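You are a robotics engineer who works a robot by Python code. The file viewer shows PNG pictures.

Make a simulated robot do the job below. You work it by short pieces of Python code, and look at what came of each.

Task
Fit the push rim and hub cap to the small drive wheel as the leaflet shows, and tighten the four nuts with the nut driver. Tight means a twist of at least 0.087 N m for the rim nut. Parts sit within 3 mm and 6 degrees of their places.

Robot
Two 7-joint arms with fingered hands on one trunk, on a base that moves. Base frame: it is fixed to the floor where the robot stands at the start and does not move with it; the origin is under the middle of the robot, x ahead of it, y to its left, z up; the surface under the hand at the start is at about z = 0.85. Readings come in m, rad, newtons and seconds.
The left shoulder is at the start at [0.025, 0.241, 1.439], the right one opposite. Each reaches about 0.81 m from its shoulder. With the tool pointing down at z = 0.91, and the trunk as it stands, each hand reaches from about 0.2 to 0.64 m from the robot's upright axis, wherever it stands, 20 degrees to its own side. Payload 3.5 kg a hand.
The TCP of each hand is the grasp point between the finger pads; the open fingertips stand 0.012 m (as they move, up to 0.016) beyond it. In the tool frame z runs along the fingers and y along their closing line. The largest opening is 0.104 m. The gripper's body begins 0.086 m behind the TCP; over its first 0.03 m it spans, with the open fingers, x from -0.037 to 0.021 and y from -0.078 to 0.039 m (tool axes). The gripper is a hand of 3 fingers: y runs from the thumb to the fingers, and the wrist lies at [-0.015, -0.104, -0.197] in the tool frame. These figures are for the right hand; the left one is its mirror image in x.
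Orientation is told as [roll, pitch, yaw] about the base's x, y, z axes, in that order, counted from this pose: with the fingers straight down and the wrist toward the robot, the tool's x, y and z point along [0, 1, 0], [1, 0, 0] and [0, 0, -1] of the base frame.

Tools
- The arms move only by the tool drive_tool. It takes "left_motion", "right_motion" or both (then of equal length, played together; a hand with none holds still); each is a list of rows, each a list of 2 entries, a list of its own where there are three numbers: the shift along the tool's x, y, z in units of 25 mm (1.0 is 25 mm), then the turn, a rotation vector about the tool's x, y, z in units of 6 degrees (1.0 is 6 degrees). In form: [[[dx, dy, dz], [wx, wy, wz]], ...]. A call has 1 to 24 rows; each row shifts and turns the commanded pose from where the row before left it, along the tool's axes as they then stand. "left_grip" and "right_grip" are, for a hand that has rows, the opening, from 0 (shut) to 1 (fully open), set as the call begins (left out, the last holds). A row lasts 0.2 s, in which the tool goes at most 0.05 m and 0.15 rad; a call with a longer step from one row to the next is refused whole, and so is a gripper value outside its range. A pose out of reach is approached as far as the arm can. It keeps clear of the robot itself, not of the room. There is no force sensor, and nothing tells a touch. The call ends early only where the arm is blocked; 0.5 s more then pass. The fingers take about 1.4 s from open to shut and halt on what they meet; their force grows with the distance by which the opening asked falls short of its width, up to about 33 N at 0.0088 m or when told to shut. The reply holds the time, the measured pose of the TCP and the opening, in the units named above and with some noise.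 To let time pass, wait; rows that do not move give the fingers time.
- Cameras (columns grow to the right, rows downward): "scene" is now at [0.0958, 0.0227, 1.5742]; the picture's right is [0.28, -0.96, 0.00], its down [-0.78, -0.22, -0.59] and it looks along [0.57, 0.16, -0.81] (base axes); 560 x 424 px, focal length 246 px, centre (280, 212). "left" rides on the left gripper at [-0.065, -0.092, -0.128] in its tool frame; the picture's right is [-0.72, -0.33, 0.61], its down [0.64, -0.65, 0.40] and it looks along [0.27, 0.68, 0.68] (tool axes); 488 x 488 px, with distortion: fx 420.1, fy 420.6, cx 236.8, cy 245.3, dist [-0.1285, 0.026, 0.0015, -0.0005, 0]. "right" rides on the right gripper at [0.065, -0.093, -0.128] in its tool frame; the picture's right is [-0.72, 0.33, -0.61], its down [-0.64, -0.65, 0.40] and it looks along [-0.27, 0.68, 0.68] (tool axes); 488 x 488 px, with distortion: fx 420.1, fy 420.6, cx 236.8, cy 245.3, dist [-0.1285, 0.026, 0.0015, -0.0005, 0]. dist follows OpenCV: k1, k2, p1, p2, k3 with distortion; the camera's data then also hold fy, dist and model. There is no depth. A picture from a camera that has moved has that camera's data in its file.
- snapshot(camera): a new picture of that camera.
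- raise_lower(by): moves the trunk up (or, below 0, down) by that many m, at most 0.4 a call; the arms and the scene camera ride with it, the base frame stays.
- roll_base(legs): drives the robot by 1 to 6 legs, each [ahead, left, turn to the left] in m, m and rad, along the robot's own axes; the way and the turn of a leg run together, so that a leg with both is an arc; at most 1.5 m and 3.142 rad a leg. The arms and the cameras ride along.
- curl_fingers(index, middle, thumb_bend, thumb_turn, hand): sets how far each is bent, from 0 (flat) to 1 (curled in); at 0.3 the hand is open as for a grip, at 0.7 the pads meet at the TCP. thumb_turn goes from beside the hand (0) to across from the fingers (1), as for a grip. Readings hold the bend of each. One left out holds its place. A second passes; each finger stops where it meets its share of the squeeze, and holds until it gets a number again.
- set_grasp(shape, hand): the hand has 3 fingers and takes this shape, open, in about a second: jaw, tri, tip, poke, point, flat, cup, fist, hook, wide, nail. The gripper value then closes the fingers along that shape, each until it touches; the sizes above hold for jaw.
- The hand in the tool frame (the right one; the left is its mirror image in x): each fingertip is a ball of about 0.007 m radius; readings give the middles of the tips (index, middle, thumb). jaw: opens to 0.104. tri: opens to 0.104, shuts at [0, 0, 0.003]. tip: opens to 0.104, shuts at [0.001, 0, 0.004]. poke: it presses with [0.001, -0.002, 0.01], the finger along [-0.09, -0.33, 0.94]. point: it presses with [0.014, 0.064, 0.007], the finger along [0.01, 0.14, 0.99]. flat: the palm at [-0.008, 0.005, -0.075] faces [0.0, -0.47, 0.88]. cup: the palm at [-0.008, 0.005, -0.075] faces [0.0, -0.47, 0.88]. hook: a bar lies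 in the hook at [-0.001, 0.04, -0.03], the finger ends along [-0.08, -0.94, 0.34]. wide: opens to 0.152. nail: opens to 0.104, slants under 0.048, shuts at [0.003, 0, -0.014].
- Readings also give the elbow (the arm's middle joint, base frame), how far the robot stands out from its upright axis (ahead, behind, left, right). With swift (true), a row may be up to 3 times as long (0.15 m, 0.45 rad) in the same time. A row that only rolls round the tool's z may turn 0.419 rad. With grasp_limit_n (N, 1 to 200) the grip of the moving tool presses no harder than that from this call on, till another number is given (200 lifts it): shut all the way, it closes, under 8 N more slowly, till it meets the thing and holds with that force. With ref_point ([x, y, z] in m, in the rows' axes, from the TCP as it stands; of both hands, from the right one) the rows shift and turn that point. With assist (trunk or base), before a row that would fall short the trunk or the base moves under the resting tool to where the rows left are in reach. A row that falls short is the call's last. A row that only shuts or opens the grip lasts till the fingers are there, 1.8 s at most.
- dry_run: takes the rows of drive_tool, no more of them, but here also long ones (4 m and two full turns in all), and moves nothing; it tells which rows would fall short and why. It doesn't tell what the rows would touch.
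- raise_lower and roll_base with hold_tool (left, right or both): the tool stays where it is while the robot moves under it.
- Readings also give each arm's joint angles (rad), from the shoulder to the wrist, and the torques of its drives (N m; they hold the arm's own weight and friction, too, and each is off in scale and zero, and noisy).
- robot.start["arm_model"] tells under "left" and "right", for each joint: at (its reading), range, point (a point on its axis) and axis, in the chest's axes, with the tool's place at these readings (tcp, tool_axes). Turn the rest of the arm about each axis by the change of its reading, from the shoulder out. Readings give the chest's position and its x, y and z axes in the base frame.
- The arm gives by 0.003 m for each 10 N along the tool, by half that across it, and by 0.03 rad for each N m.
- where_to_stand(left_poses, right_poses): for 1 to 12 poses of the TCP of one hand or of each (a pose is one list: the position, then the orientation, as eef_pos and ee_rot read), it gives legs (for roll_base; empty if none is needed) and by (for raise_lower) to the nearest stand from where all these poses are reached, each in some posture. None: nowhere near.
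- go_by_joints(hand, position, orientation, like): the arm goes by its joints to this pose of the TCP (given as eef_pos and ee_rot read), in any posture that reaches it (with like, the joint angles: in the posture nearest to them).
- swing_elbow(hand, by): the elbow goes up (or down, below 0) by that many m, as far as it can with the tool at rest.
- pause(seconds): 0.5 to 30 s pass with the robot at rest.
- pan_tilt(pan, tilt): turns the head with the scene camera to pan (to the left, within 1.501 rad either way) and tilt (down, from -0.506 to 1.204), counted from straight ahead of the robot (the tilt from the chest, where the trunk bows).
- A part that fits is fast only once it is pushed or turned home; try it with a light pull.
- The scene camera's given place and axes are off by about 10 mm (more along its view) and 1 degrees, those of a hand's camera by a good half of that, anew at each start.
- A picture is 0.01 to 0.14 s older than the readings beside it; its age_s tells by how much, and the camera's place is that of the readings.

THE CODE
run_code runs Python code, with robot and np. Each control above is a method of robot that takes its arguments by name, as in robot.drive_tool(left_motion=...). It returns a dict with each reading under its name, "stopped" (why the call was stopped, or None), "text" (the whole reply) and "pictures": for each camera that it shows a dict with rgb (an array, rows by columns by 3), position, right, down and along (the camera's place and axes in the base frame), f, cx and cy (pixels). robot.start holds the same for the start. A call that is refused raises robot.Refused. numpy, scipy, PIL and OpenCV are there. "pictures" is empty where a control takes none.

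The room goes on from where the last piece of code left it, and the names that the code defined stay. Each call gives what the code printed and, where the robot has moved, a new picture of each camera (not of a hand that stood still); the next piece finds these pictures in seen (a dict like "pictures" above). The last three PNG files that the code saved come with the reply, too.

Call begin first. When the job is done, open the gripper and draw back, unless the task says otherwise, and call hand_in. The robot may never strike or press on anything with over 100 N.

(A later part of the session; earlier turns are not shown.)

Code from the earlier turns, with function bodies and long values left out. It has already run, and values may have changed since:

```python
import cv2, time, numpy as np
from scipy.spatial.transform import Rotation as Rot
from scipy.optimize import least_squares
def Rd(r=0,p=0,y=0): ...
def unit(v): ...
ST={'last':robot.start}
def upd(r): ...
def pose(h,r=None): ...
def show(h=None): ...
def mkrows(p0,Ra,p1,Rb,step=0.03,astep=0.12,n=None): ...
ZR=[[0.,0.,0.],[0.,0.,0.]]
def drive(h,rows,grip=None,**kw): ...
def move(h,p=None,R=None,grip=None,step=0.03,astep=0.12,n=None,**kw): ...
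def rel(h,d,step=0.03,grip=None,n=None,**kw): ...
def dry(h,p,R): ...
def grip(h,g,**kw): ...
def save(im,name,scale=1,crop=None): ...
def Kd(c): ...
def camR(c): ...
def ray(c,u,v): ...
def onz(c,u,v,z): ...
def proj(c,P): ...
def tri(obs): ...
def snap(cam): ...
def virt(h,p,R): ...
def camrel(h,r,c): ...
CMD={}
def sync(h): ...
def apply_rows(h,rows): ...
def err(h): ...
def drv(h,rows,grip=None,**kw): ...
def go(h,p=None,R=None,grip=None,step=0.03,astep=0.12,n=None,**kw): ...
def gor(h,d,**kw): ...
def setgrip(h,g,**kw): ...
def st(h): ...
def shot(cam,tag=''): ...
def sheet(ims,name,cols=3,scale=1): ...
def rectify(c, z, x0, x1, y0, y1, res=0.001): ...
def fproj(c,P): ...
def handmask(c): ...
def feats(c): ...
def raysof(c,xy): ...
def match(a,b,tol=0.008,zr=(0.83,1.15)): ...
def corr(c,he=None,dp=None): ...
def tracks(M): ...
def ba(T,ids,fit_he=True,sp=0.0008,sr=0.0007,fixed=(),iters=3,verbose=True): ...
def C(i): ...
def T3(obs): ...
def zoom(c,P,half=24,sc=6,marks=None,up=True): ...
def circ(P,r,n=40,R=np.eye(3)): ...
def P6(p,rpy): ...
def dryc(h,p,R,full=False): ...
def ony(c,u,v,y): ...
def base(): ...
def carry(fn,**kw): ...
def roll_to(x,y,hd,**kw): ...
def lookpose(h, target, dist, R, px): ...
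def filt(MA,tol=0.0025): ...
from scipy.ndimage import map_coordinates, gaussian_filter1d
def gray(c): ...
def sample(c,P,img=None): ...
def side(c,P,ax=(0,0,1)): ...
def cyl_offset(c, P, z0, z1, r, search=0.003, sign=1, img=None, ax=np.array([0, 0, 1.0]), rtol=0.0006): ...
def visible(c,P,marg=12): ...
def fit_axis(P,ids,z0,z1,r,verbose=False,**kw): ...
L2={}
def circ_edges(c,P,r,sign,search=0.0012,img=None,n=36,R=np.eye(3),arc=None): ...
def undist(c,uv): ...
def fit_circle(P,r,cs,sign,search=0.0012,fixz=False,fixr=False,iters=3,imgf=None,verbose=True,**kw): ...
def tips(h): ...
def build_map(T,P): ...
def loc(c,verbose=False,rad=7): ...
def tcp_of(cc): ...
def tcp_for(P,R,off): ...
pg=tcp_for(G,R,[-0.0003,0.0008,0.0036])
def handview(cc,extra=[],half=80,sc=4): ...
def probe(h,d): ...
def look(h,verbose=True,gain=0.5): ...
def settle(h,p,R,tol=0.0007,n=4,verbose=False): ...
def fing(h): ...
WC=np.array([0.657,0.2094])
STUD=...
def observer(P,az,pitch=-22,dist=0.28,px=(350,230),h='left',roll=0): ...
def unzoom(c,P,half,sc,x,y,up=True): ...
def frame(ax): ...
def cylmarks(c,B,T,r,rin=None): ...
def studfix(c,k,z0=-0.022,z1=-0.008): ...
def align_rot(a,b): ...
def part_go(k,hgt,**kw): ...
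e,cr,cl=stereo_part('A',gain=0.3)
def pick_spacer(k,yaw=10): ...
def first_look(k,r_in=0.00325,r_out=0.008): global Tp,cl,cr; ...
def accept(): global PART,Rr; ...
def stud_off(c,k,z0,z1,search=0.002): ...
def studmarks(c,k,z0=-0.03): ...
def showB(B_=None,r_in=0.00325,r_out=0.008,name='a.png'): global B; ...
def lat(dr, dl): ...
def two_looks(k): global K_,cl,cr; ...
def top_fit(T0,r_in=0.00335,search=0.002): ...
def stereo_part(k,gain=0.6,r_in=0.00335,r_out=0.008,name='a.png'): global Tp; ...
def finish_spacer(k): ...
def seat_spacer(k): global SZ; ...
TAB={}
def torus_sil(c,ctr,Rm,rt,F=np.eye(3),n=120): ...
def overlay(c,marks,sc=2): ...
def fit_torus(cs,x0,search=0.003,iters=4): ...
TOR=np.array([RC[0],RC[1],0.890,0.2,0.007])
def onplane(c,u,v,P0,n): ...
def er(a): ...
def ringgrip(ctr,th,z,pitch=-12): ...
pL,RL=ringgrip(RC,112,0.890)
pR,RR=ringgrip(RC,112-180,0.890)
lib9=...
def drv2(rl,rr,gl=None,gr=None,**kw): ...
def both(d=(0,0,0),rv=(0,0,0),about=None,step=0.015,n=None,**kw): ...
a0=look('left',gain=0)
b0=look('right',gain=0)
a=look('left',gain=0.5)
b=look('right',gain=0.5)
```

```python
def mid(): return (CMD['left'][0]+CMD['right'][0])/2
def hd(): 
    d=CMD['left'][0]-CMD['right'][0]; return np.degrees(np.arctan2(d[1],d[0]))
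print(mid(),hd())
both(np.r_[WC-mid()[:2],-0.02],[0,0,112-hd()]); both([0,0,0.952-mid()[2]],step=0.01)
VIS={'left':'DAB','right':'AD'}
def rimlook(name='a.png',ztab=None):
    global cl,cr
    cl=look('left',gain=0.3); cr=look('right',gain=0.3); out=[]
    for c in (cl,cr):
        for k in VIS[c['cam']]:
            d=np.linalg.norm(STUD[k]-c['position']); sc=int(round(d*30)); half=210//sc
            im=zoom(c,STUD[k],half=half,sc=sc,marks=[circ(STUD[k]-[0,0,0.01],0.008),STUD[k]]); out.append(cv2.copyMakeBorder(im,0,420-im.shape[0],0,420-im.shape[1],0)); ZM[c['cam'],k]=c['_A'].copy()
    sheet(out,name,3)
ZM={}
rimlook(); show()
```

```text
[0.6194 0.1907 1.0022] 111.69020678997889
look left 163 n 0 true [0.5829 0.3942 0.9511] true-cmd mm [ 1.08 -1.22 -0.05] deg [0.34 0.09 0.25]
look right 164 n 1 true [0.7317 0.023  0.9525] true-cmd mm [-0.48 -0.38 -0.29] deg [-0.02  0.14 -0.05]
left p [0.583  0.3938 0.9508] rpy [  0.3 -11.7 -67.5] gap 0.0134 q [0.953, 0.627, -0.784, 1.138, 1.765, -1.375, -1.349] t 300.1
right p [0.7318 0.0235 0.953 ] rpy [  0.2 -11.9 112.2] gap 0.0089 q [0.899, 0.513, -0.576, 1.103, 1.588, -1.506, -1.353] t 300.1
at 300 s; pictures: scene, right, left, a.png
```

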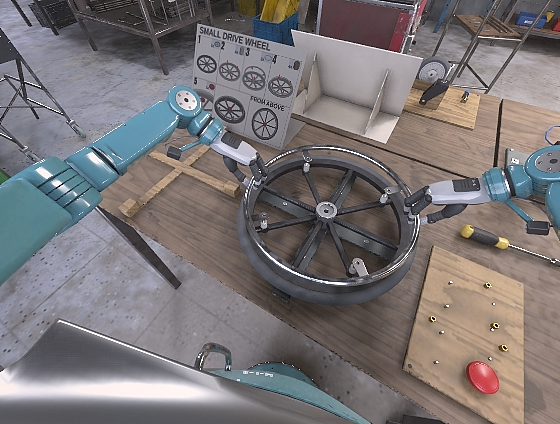

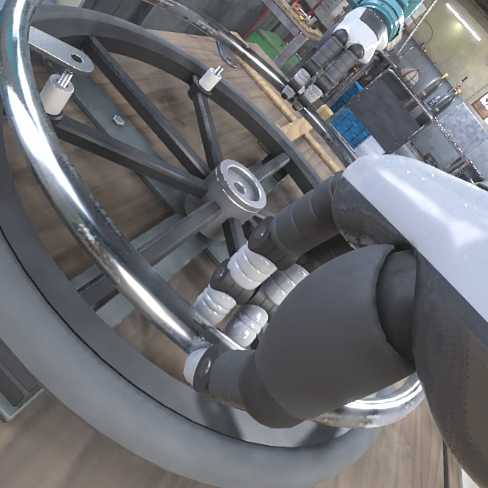

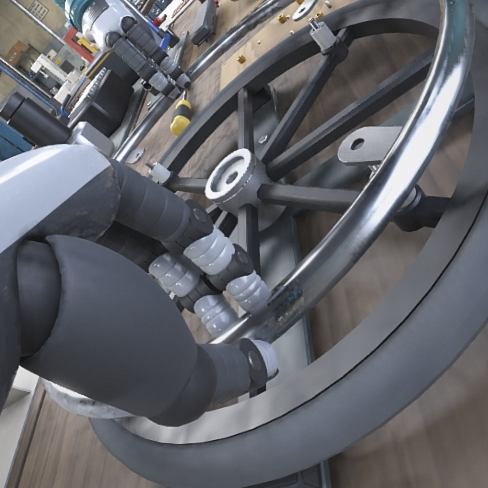

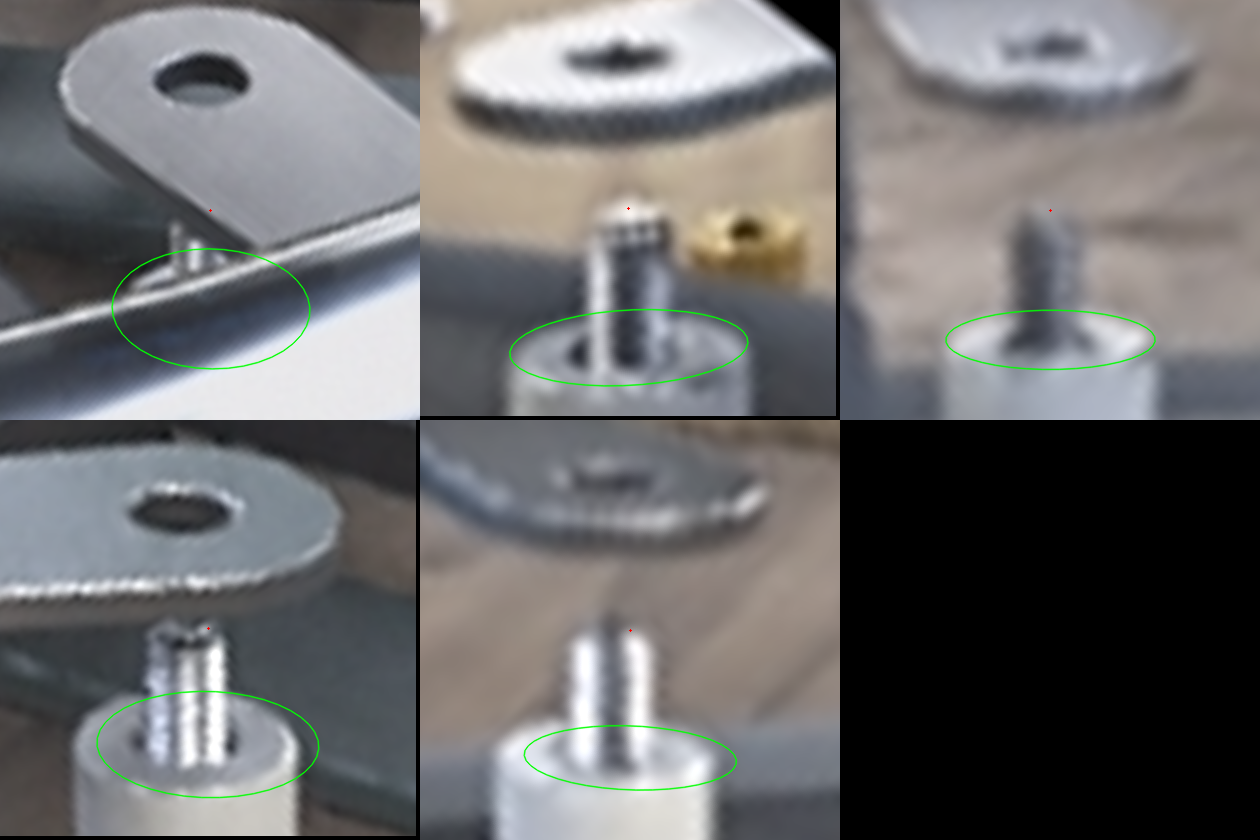

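```python
def rimfit(picks):
    ctr=np.r_[WC,0.931]
    def f(x):
        out=[]
        for (h,k),(hx,hy,sx,sy) in picks.items():
            c=cl if h=='left' else cr; A=ZM[h,k]
            H=ctr+x[:3]+Rot.from_rotvec(x[3:]).as_matrix()@(STUD[k]-ctr)
            d=(proj(c,H)[0]-proj(c,STUD[k])[0])@A[:,:2].T
            out+=list((d-[hx-sx,hy-sy])/[3,6])
        return out
    s=least_squares(f,np.r_[0,0,0.01,0,0,0],x_scale=0.001); x=s.x; sd=np.sqrt(np.diag(np.linalg.inv(s.jac.T@s.jac)))
    print('offset mm',(x[:3]*1e3).round(2),'+-',(sd[:3]*1e3).round(2),'rot deg',np.degrees(x[3:]).round(2),'+-',np.degrees(sd[3:]).round(2),'res',s.fun.round(1))
    for k in 'ABCD': print(k,((ctr+x[:3]+Rot.from_rotvec(x[3:]).as_matrix()@(STUD[k]-ctr)-STUD[k])*1e3).round(2))
    return x
x=rimfit({('left','D'):(202,78,207,212),('left','A'):(197,58,208,214),('left','B'):(210,47,207,218),('right','A'):(181,92,188,212),('right','D'):(188,57,192,210)})
```

```text
offset mm [ 0.8  -1.62 12.35] +- [0.18 0.33 0.29] rot deg [ 0.41 -0.42  0.07] +- [0.13 0.13 0.05] res [ 1.  -0.6  0.5 -0.6  0.   0.   0.6  0.6  0.9  0.5]
A [ 0.97 -1.74 10.71]
B [ 0.92 -1.46 12.59]
C [ 0.64 -1.5  13.98]
D [ 0.68 -1.78 12.11]
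at 300 s; pictures: none, as the robot has not moved
```

```python
both(-x[:3]+[0,0,0.0058],-np.degrees(x[3:]),about=np.r_[WC,0.943],n=2); rimlook()
```

```text
look left 165 n 0 true [0.5812 0.395  0.9444] true-cmd mm [-0.36 -2.01  0.6 ] deg [-0.1  -0.29 -0.24]
look right 166 n 1 true [0.7307 0.0247 0.9467] true-cmd mm [-0.37 -0.18 -0.33] deg [0.03 0.01 0.11]
at 301 s; pictures: scene, right, left, a.png
```

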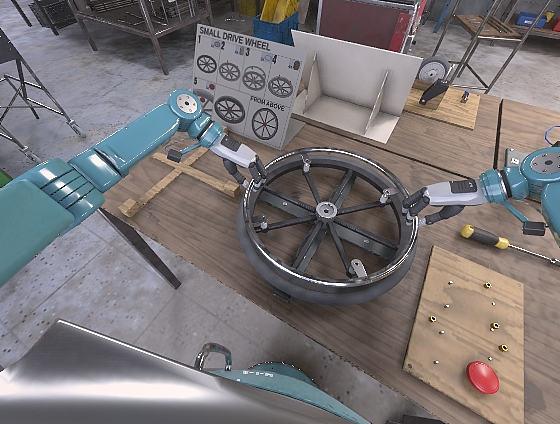

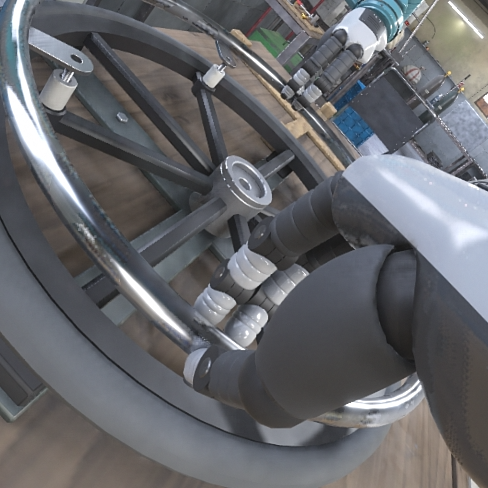

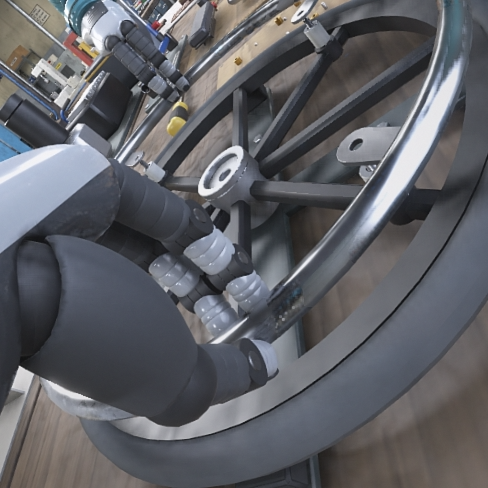

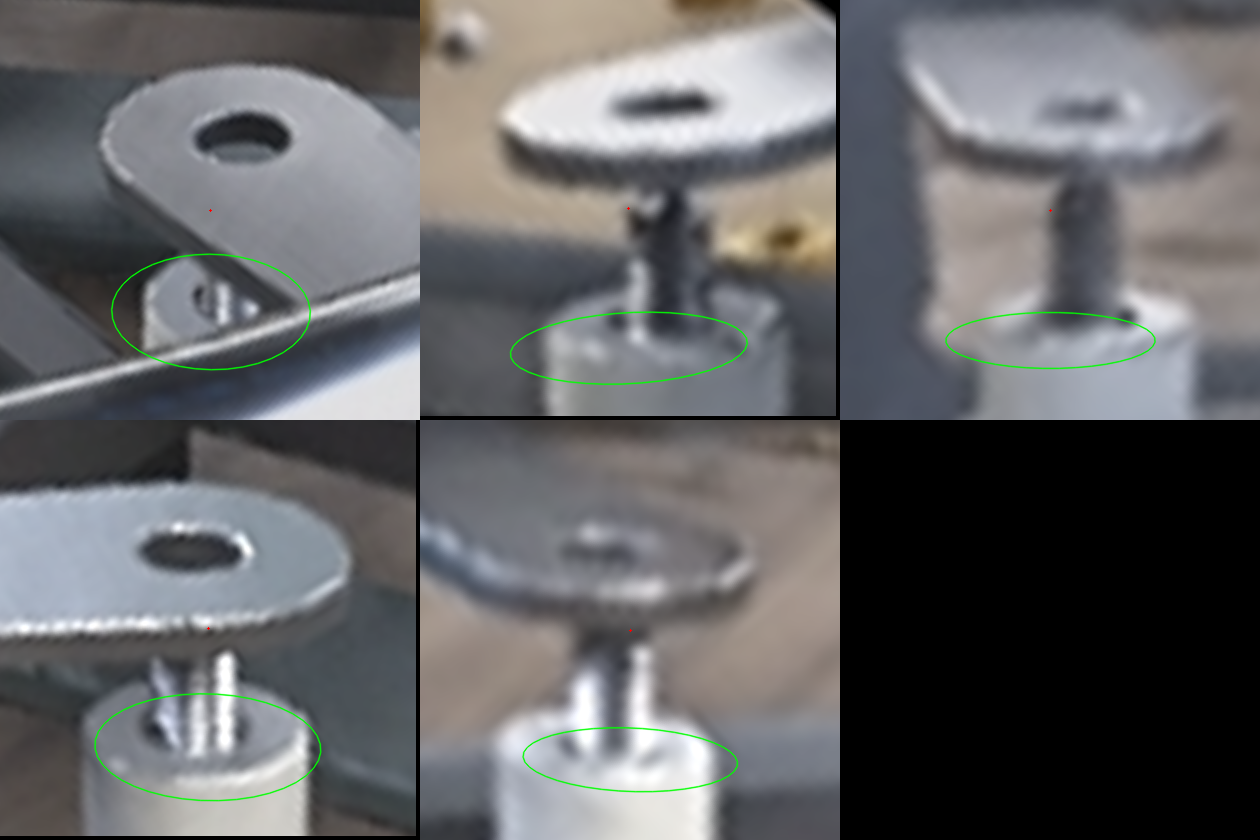

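```python
x=rimfit({('left','D'):(243,136,243,198),('left','A'):(244,104,248,188),('left','B'):(245,108,247,187),('right','A'):(192,133,194,200),('right','D'):(184,127,192,200)})
both(np.r_[-0.7*x[:2],-x[2]-0.002],[0,0,0],n=4); rimlook(); fing('left'); fing('right')
```

```text
offset mm [ 0.14 -0.46  5.79] +- [0.19 0.33 0.29] rot deg [-0.04 -0.03  0.12] +- [0.13 0.14 0.05] res [ 1.2 -0.2  0.  -0.2  0.1 -0.   0.1  0.2  1.1  0.2]
A [ 0.4  -0.66  5.82]
B [ 0.34 -0.2   5.93]
C [-0.12 -0.26  5.77]
D [-0.06 -0.72  5.66]
look left 167 n 1 true [0.5823 0.3968 0.9352] true-cmd mm [ 0.89 -0.05 -0.96] deg [-0.05 -0.14 -0.25]
look right 168 n 1 true [0.7311 0.0259 0.9394] true-cmd mm [0.21 0.79 0.32] deg [ 0.14 -0.07  0.07]
left gap 0.0136 bend [0.65, 0.65, 0.66, 1.0] tips [[-8.8, 14.7, 3.9], [9.0, 13.6, 4.1], [0.9, -10.5, 1.9]]
right gap 0.0089 bend [0.65, 0.66, 0.66, 1.0] tips [[7.8, 11.8, 5.2], [-10.1, 12.4, 4.1], [-1.4, -13.0, 3.3]]
at 302 s; pictures: scene, right, left, a.png
```

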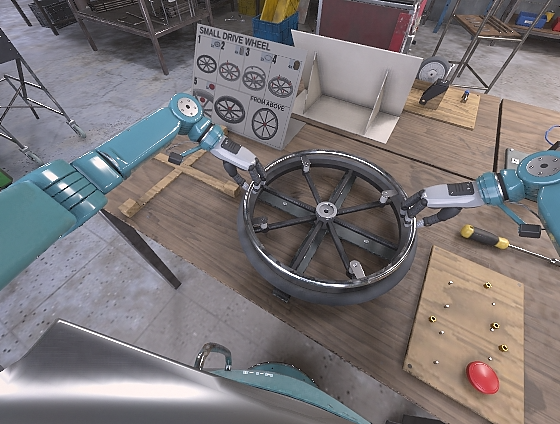

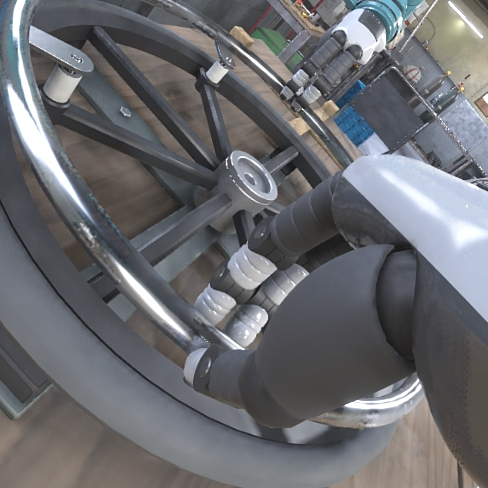

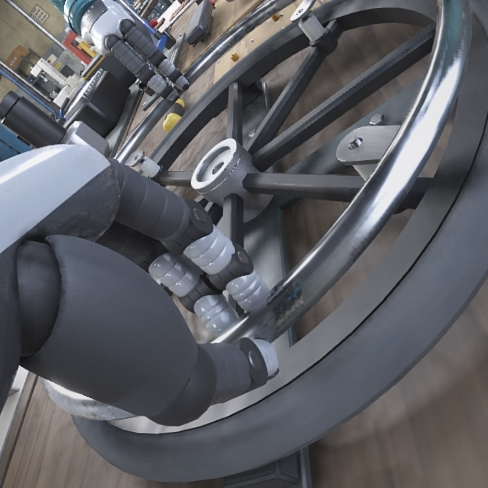

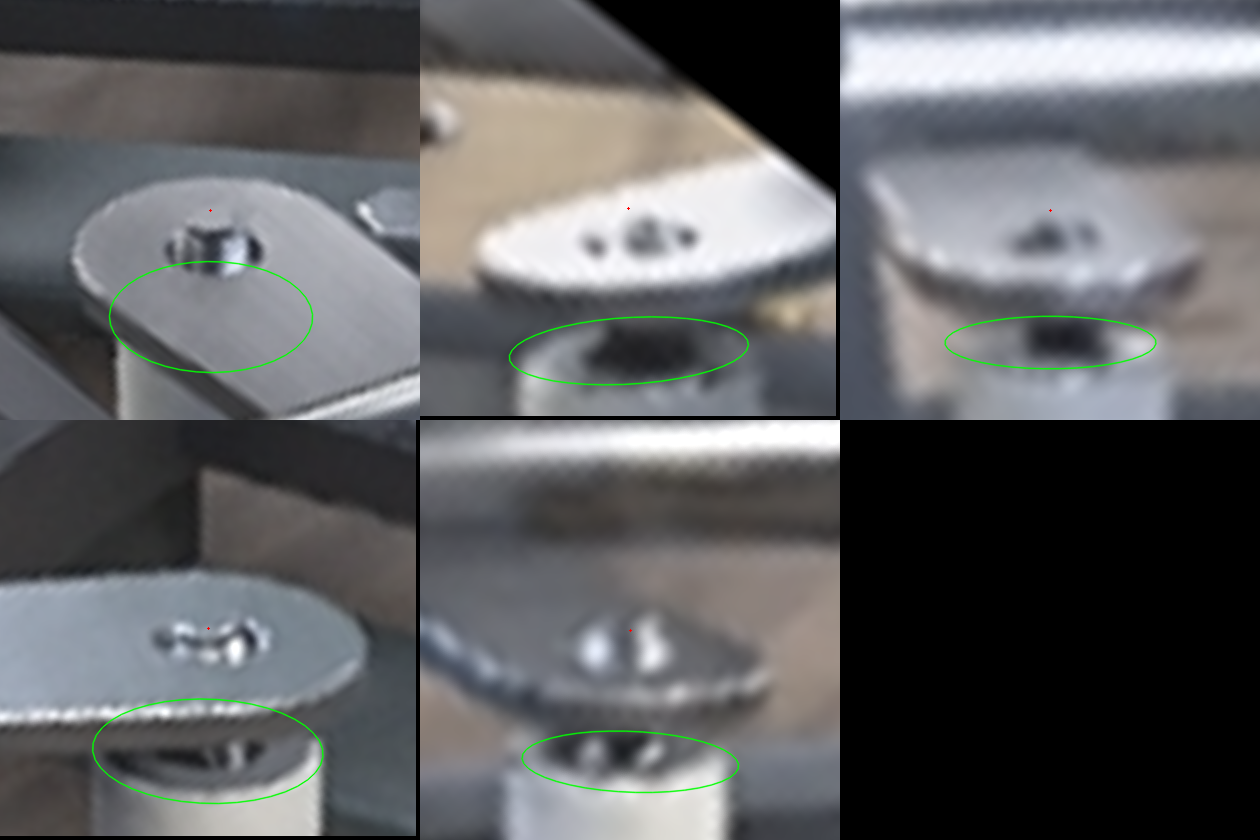

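```python
both([0,0,-0.0052],n=3); rimlook('b.png')
drv2([ZR],[ZR],0.35,0.35); both([0,0,0.10],step=0.02)
go('left',[0.55,0.45,1.06],Rd(0,0,-40)); go('right',[0.66,-0.05,1.06],Rd(0,0,60))
upd(robot.set_grasp(shape='fist',hand='left'))
out=[]
for k,az in (('C',-40),('D',-55),('A',-70),('B',-30)):
    pl,Rl=observer(STUD[k],az,dist=0.3); t=dryc('left',pl,Rl)
    if 'every' not in t: print(k,t); 
    if k in 'AB': continue
    go('left',pl,Rl); c=look('left')
    for kk in (('C','B') if k=='C' else ('D','A')):
        d=np.linalg.norm(STUD[kk]-c['position']); sc=int(round(d*24)); half=210//sc
        im=zoom(c,STUD[kk]-[0,0,0.012],half=half,sc=sc,marks=[STUD[kk]]); out.append(cv2.copyMakeBorder(im,0,420-im.shape[0],0,420-im.shape[1],0))
sheet(out,'a.png',4)
```

```text
look left 169 n 2 true [0.5815 0.3968 0.9309] true-cmd mm [-0.07 -0.01  0.17] deg [-0.06 -0.25 -0.05]
look right 170 n 1 true [0.7309 0.0254 0.9353] true-cmd mm [-0.12  0.13  1.27] deg [ 0.05 -0.05  0.15]
C left hand would fall short: row 16 (row 16: the arm is stretched; short by 0.004 m and 0.017 rad; the last pose is in reach with the trunk moved by -0.15 m; with assist the robot looks for a place from which the rows are in reach)
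note: pose error left [-1.3141 -5.1123  2.8363] [ 0.0107  0.3113 -0.1199]
look left 171 n 23 true [0.6996 0.4558 1.0025] true-cmd mm [-1.64 -4.8   1.37] deg [-0.    0.2   0.01]
look left 172 n 9 true [0.5055 0.4393 1.0036] true-cmd mm [-2.2  -1.55  2.39] deg [-0.06 -0.14  0.25]
at 318 s; pictures: scene, right, left, b.png, a.png
```

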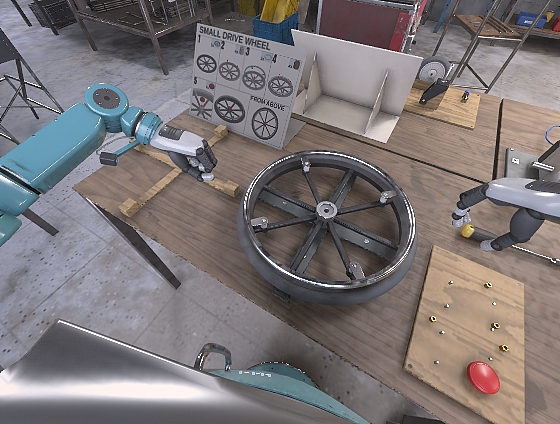

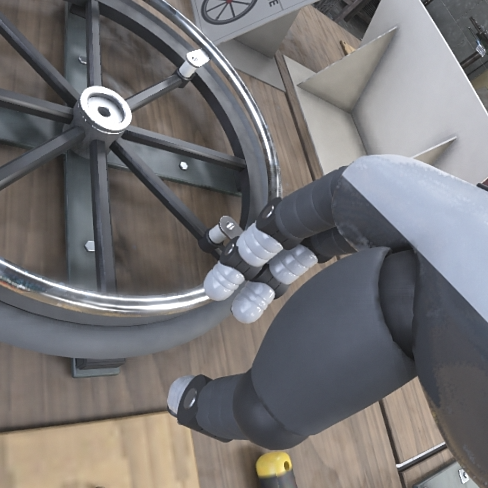

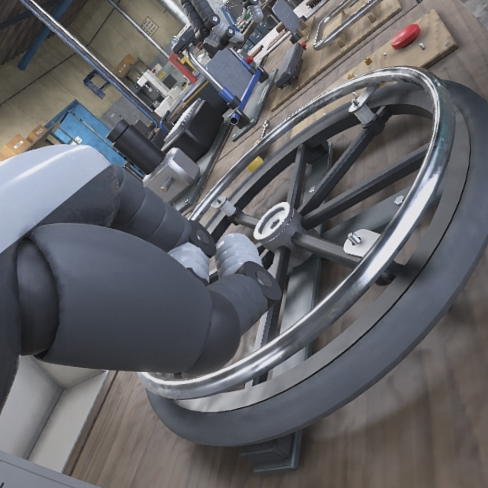

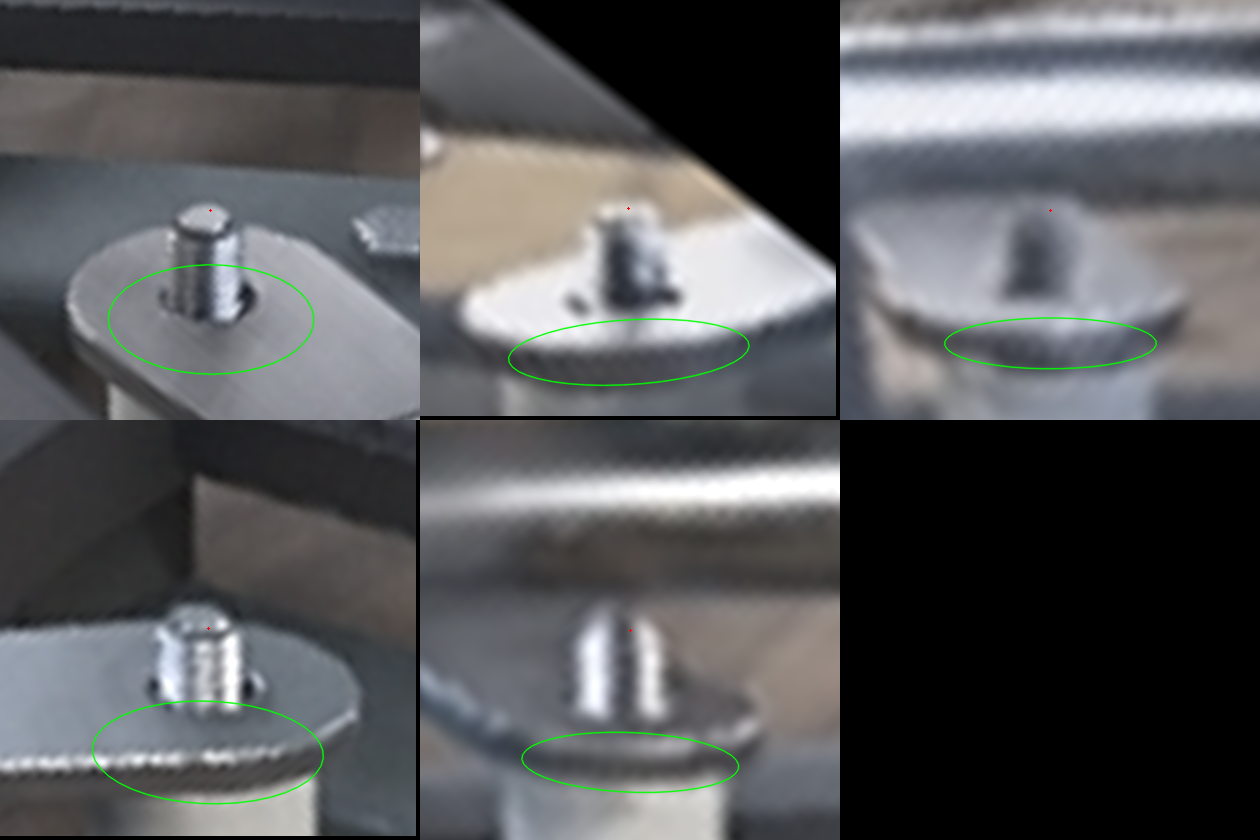

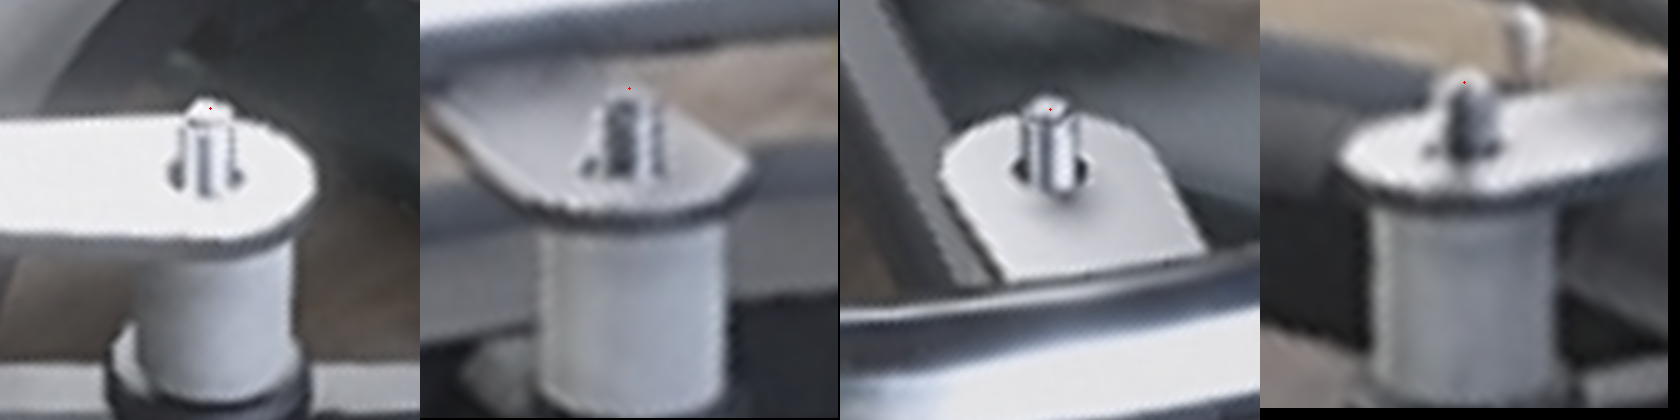

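```python
def hexpts(P,af,ang,F=np.eye(3)):
    # ang: heading (deg) of a flat's normal
    t=np.radians(ang+30+60*np.arange(7)); return np.array(P)+(af/np.sqrt(3))*np.c_[np.cos(t),np.sin(t),0*t]@F.T
def hexmarks(T,ang,af=0.01,hgt=0.01,F=np.eye(3),hole=0.0032):
    a=hexpts(T,af,ang,F); b=hexpts(T-F[:,2]*hgt,af,ang,F); return [a,b,circ(T,hole,R=F)]
def hex_angle(cs,P,rs=(0.0051,0.0056)):
    t=np.radians(np.arange(0,360,2.)); tot=0
    for c in cs:
        rgb=c['rgb'].astype(np.float32); img=rgb[...,2]
        Q=np.array(P)+np.linspace(*rs,4)[:,None,None]*np.c_[np.cos(t),np.sin(t),0*t][None]
        v=sample(c,Q,img).mean(0)
        d=unit((P-c['position'])*[1,1,0]); w=(np.cos(t)*d[0]+np.sin(t)*d[1]>-0.2).astype(float)
        v=v-gaussian_filter1d(v,12,mode='wrap'); z=(w*v*np.exp(6j*t)).sum(); tot+=z
    return np.degrees(np.angle(tot))/6
NA={}; ims=[]
for k,ii in dict(n1=(13,24,25),n2=(22,25,26),n3=(22,24,25),n4=(22,24,25)).items():
    NA[k]=hex_angle([C(i) for i in ii],L2[k]); print(k,NA[k],[round(hex_angle([C(i)],L2[k]),1) for i in ii])
    for i in ii: ims.append(zoom(C(i),L2[k],half=20,sc=6,marks=hexmarks(L2[k],NA[k])[:1]))
sheet(ims,'a.png',6)
```

```text
n1 18.81266413438859 [np.float64(20.9), np.float64(12.2), np.float64(-12.8)]
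n2 -3.1606186652757553 [np.float64(27.0), np.float64(-4.5), np.float64(-0.1)]
n3 -0.6487582080767628 [np.float64(2.4), np.float64(1.4), np.float64(-20.8)]
n4 -11.989302708132799 [np.float64(28.9), np.float64(1.8), np.float64(-14.6)]
at 318 s; pictures: a.png
```

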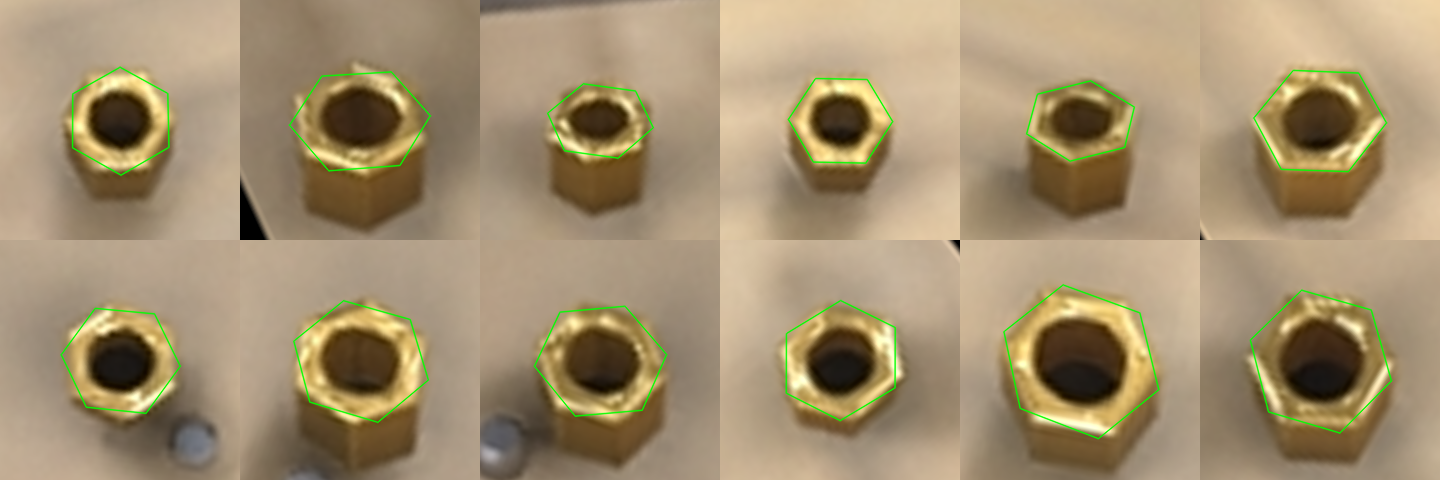

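```python
def nutness(c):
    if 'nn' not in c:
        rgb=c['rgb'].astype(np.float32); c['nn']=(rgb[...,0]-rgb[...,2])/(rgb[...,0]+rgb[...,2]+20)
    return c['nn']
def hex_score(c,T,ang,af=0.01,hgt=0.01,sc=6):
    uv=proj(c,np.r_[hexpts(T,af,ang),hexpts(T-[0,0,hgt],af,ang)]); ctr=proj(c,T-[0,0,hgt/2])[0].round(); half=30
    A=np.array([[sc,0,(half-ctr[0])*sc],[0,sc,(half-ctr[1])*sc]],float)
    key=('hs',tuple(ctr))
    if key not in c: c[key]=cv2.warpAffine(nutness(c),A,(2*half*sc,2*half*sc),flags=cv2.INTER_LINEAR)
    im=c[key]; m=np.zeros(im.shape,np.uint8); q=uv@A[:,:2].T+A[:,2]
    cv2.fillConvexPoly(m,cv2.convexHull(np.round(q*8).astype(np.int32)),1,shift=3)
    bg=np.median(im); return (np.clip(im-bg,0,0.16)-0.08)[m>0].sum()/sc**2
ims=[]
for k,ii in dict(n1=(13,24,25),n2=(21,22,24,25,26),n3=(21,22,23,24,25),n4=(21,22,23,24,25)).items():
    cs=[C(i) for i in ii]; angs=np.arange(-30,30,2.)
    S=np.array([[hex_score(c,L2[k],a) for a in angs] for c in cs]); z=(S*np.exp(6j*np.radians(angs))).sum(1)
    NA[k]=np.degrees(np.angle(z.sum()))/6; print(k,round(NA[k],1),(np.degrees(np.angle(z))/6).round(1))
    for c in cs[-3:]: ims.append(zoom(c,L2[k]-[0,0,0.003],half=20,sc=6,marks=hexmarks(L2[k],NA[k])[:2]))
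sheet(ims,'a.png',6)
```

```text
n1 -8.9 [ -8.9  -7.1 -11.9]
n2 -0.2 [ 3.7 -2.1 -2.1  1.7 -0.5]
n3 -18.9 [-19.3 -21.6 -15.3 -22.2 -17.1]
n4 1.7 [1.5 0.2 3.4 2.1 0.7]
at 318 s; pictures: a.png
```

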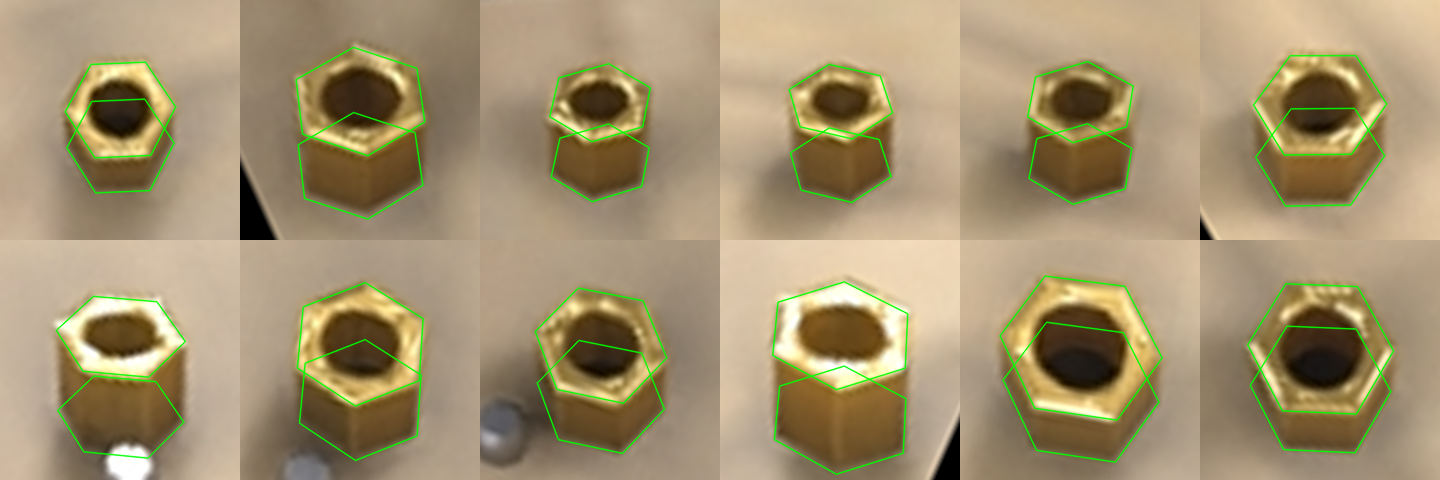

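```python
go('left',[0.5,0.4,1.08],Rd(0,-10,-40)); go('right',[0.62,-0.1,1.06],Rd(0,0,30))
r=roll_to(0.175,0.07,7.3); show()
def nut_down(k,yaw,shape='tri',off=(-0.0004,0.002,0.0035),ztip=0.8677,g=0.22,pitch=0):
    global pg,Rg
    if ST['last']['right_shape']!=shape: upd(robot.set_grasp(shape=shape,hand='right'))
    Rg=Rd(0,pitch,yaw); pg=tcp_for(np.r_[L2[k][:2],ztip],Rg,off)
    p=CMD['right'][0]
    if p[2]<0.99: go('right',[p[0],p[1],1.0])
    go('right',np.r_[pg[:2],0.99],Rg,grip=g); go('right',pg+[0,0,0.03],Rg); look('right',gain=0.8)
    settle('right',pg+[0,0,0.006],Rg,tol=0.001,n=2)
    return settle('right',pg,Rg,tol=0.0008)
cc=nut_down('n2',0); save(handview(cc,hexmarks(L2['n2'],NA['n2']),half=60,sc=6),'a.png'); fing('right'); show('right')
```

```text
!! ['right hand out of reach, approached as far as the arm can: row 5 (row 5: joint 4 at its end (1 is at the shoulder); short by 0.004 m and 0.035 rad)'] [2.2 1.8 2.9] [ 0.3928 -0.0991  1.6853]
base [0.1774 0.0668 0.119 ] chest [0.2022, 0.0716, 1.2785]
left p [0.5855 0.359  1.0812] rpy [  0.1 -10.  -54.8] gap 0.0001 q [0.789, 1.121, -0.567, 1.981, 1.676, -1.127, -0.457] t 322.2
right p [ 0.5803 -0.1488  1.0623] rpy [ 0.2 -0.2 17.2] gap 0.0351 q [0.433, 1.143, -0.291, 2.512, 0.922, -1.497, 0.794] t 322.2
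look right 173 n 53 true [ 0.732  -0.1794  0.8993] true-cmd mm [ 0.42 -2.06 -1.91] deg [-0.03  0.12  0.02]
settled right tries 2 err mm [-0.75  0.42  0.59] n 45
settled right tries 4 err mm [ 0.28 -0.38  0.85] n 36
right gap 0.0238 bend [0.62, 0.62, 0.61, 1.0] tips [[8.9, 17.8, 4.2], [-8.8, 17.2, 4.4], [-0.4, -17.7, 2.3]]
right p [ 0.7319 -0.1772  0.8705] rpy [0.1 0.  0. ] gap 0.0238 q [0.483, 0.73, -0.579, 1.679, 0.421, -1.122, 0.7] t 329.4
at 329 s; pictures: scene, right, left, a.png
```

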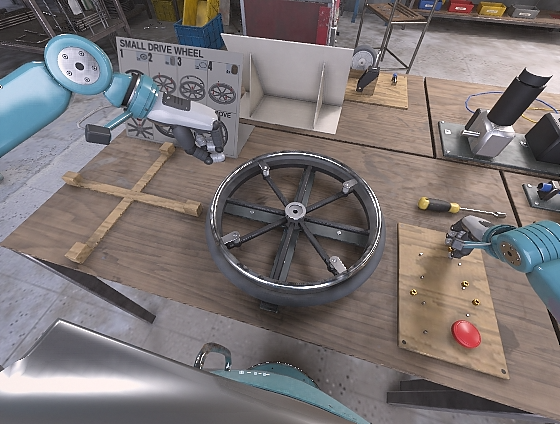

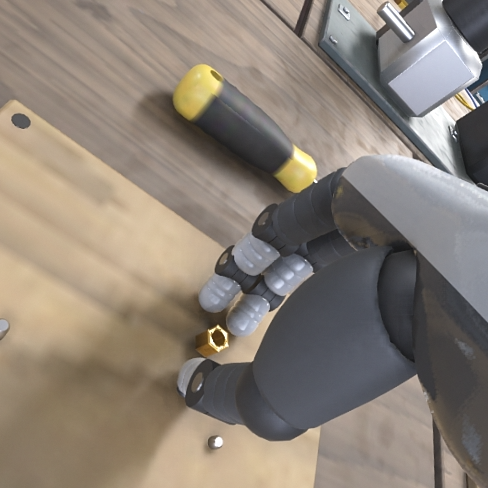

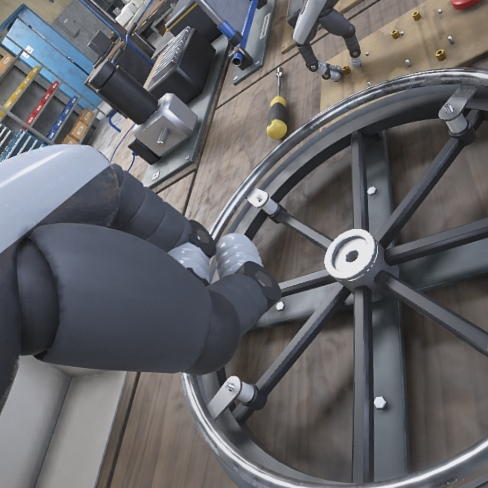

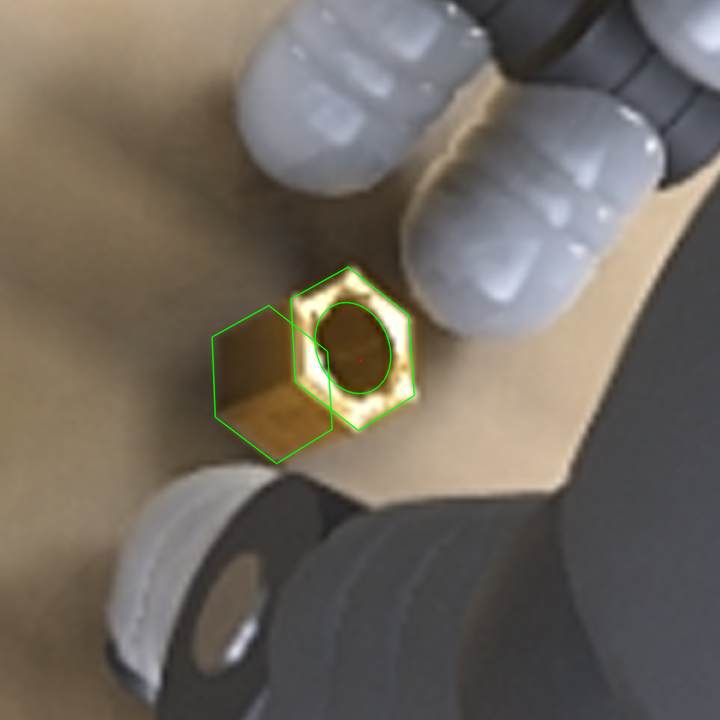

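```python
Rg=Rd(0,-4,0); pg=tcp_for(np.r_[L2['n2'][:2],0.8672],Rg,(-0.0004,0.0015,0.0035))
cc=settle('right',pg,Rg,tol=0.0008,n=3)
def nut_close(k):
    setgrip('right',0.0,grasp_limit_n=5); fing('right'); a=look('right',gain=0)
    gor('right',[0,0,0.024],step=0.008); fing('right'); b=look('right')
    dz=b['tcp'][0]-a['tcp'][0]
    sheet([handview(a,hexmarks(L2[k],NA[k]),half=45,sc=7),handview(b,hexmarks(L2[k]+dz,NA[k]),half=45,sc=7)],'b.png',2)
    p,R=a['tcp']; return dict(T=R.T@(L2[k]-p),B=R.T@(L2[k]-[0,0,0.01]-p),X=R.T@er(NA[k]))
PART=nut_close('n2'); print(PART)
```

```text
settled right tries 3 err mm [-0.25 -0.14  2.78] n 31
right gap 0.0 bend [0.7, 0.71, 0.7, 1.0] tips [[8.6, 4.1, 3.8], [-8.4, 3.5, 4.4], [-1.2, -12.7, 4.1]]
look right 183 n 32 true [ 0.7292 -0.1764  0.8744] true-cmd mm [-2.55  0.98  2.41] deg [-0.01  0.37 -0.13]
note: pose error right [-2.6365  0.9061 -6.8754] [-0.1703 -0.0531 -0.2575]
right gap 0.0 bend [0.7, 0.71, 0.7, 1.0] tips [[9.9, 5.9, 4.2], [-9.3, 3.4, 4.0], [-0.8, -10.8, 3.6]]
look right 184 n 49 true [ 0.7301 -0.1766  0.8895] true-cmd mm [-1.68  0.81 -6.48] deg [-0.2   0.01 -0.25]
{'T': array([-0.0013,  0.0041,  0.0045]), 'B': array([-0.0013,  0.0035,  0.0145]), 'X': array([0.0033, 0.998 , 0.0636])}
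at 334 s; pictures: scene, right, b.png
```

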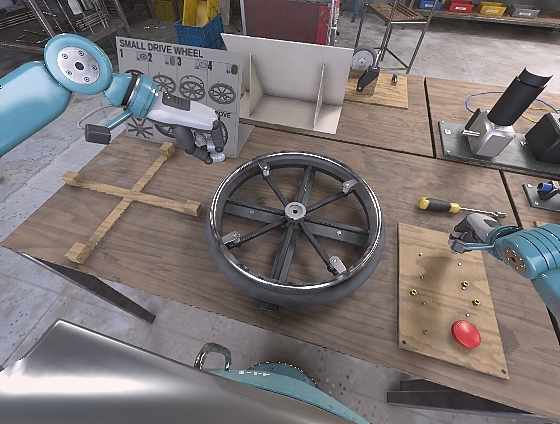

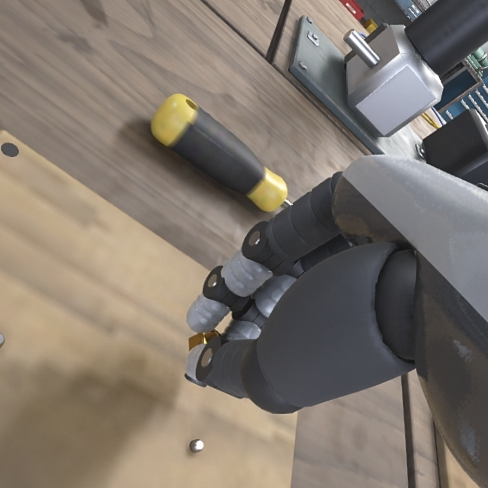

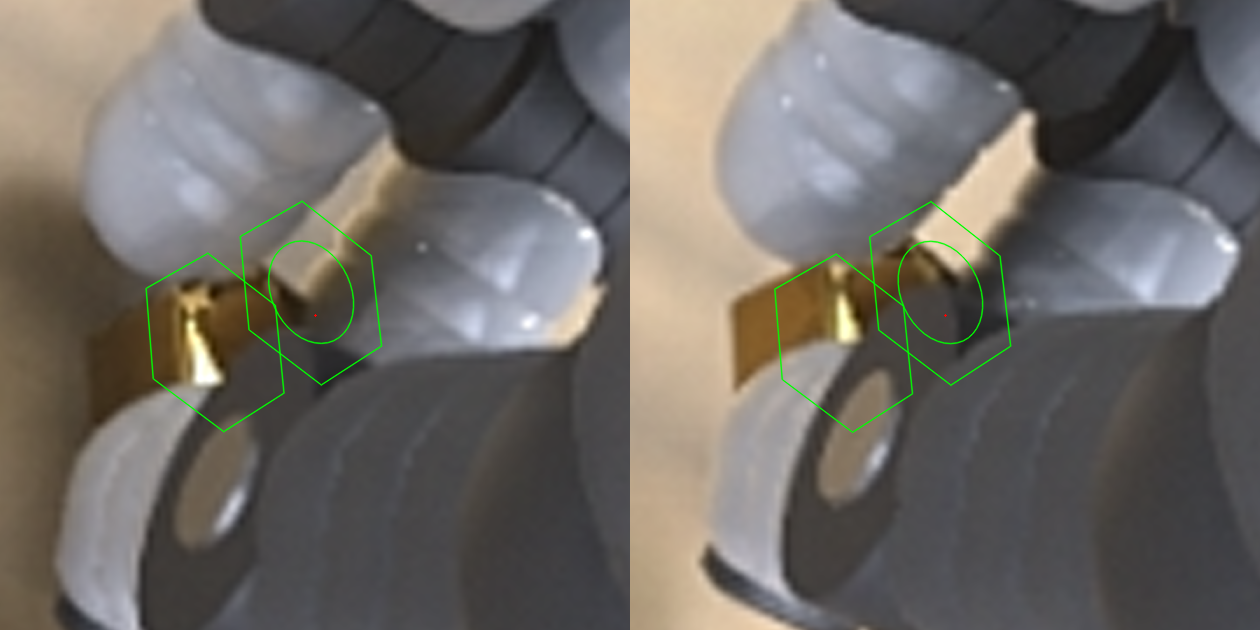

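```python
look('right',gain=1.0)
go('right',[0.70,-0.14,0.90],Rd(0,-4,20),step=0.015)
tg=CMD['right'][0]+[0,0,-0.008]
pl,Rl=observer(tg,-62,pitch=-20,dist=0.33); print(pl,dryc('left',pl,Rl))
```

```text
look right 185 n 46 true [ 0.73   -0.1766  0.8896] true-cmd mm [-0.89  0.44 -3.17] deg [-0.11  0.   -0.13]
[0.6851 0.0143 0.9829] every row is in reach
at 335 s; pictures: scene, right
```

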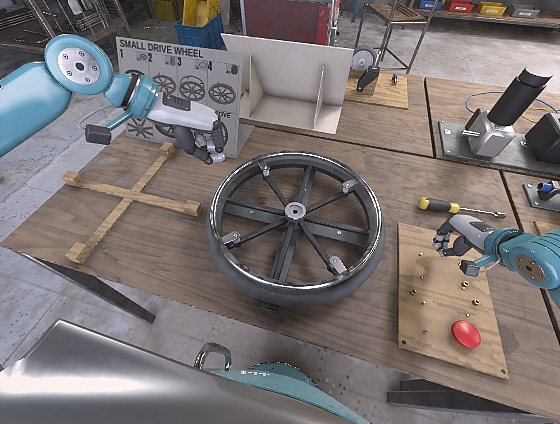

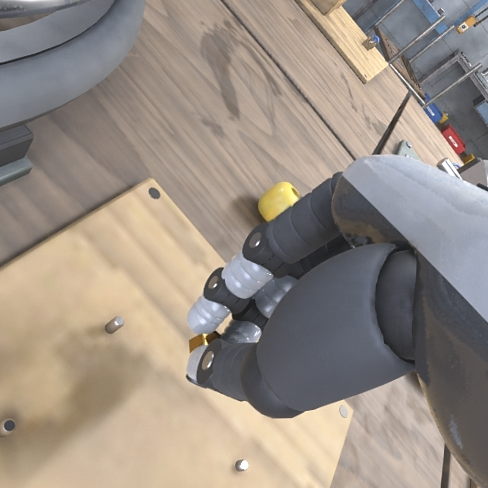

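```python
pl,Rl=observer(tg,-62,pitch=-22,dist=0.31)
go('left',pl+[0,0.03,0.04],Rl); go('left',pl,Rl); cl=look('left'); cr=look('right')
p,R=cr['tcp']; pts=p+tips('right')@R.T
save(np.hstack([zoom(cr,p-[0,0,0.006],half=50,sc=7,marks=[]),zoom(cl,p-[0,0,0.006],half=35,sc=10,marks=list(pts)+[p])]),'a.png'); fing('right')
```

```text
look left 186 n 16 true [0.692  0.0017 0.9693] true-cmd mm [ 0.37 -0.23  1.97] deg [0.05 0.08 0.08]
look right 187 n 68 true [ 0.7006 -0.1396  0.9009] true-cmd mm [0.63 0.37 0.89] deg [ 0.21 -0.01  0.12]
right gap 0.0 bend [0.7, 0.71, 0.69, 1.0] tips [[9.9, 5.9, 4.2], [-8.3, 3.4, 4.1], [-0.1, -10.7, 3.1]]
at 339 s; pictures: scene, left, a.png
```

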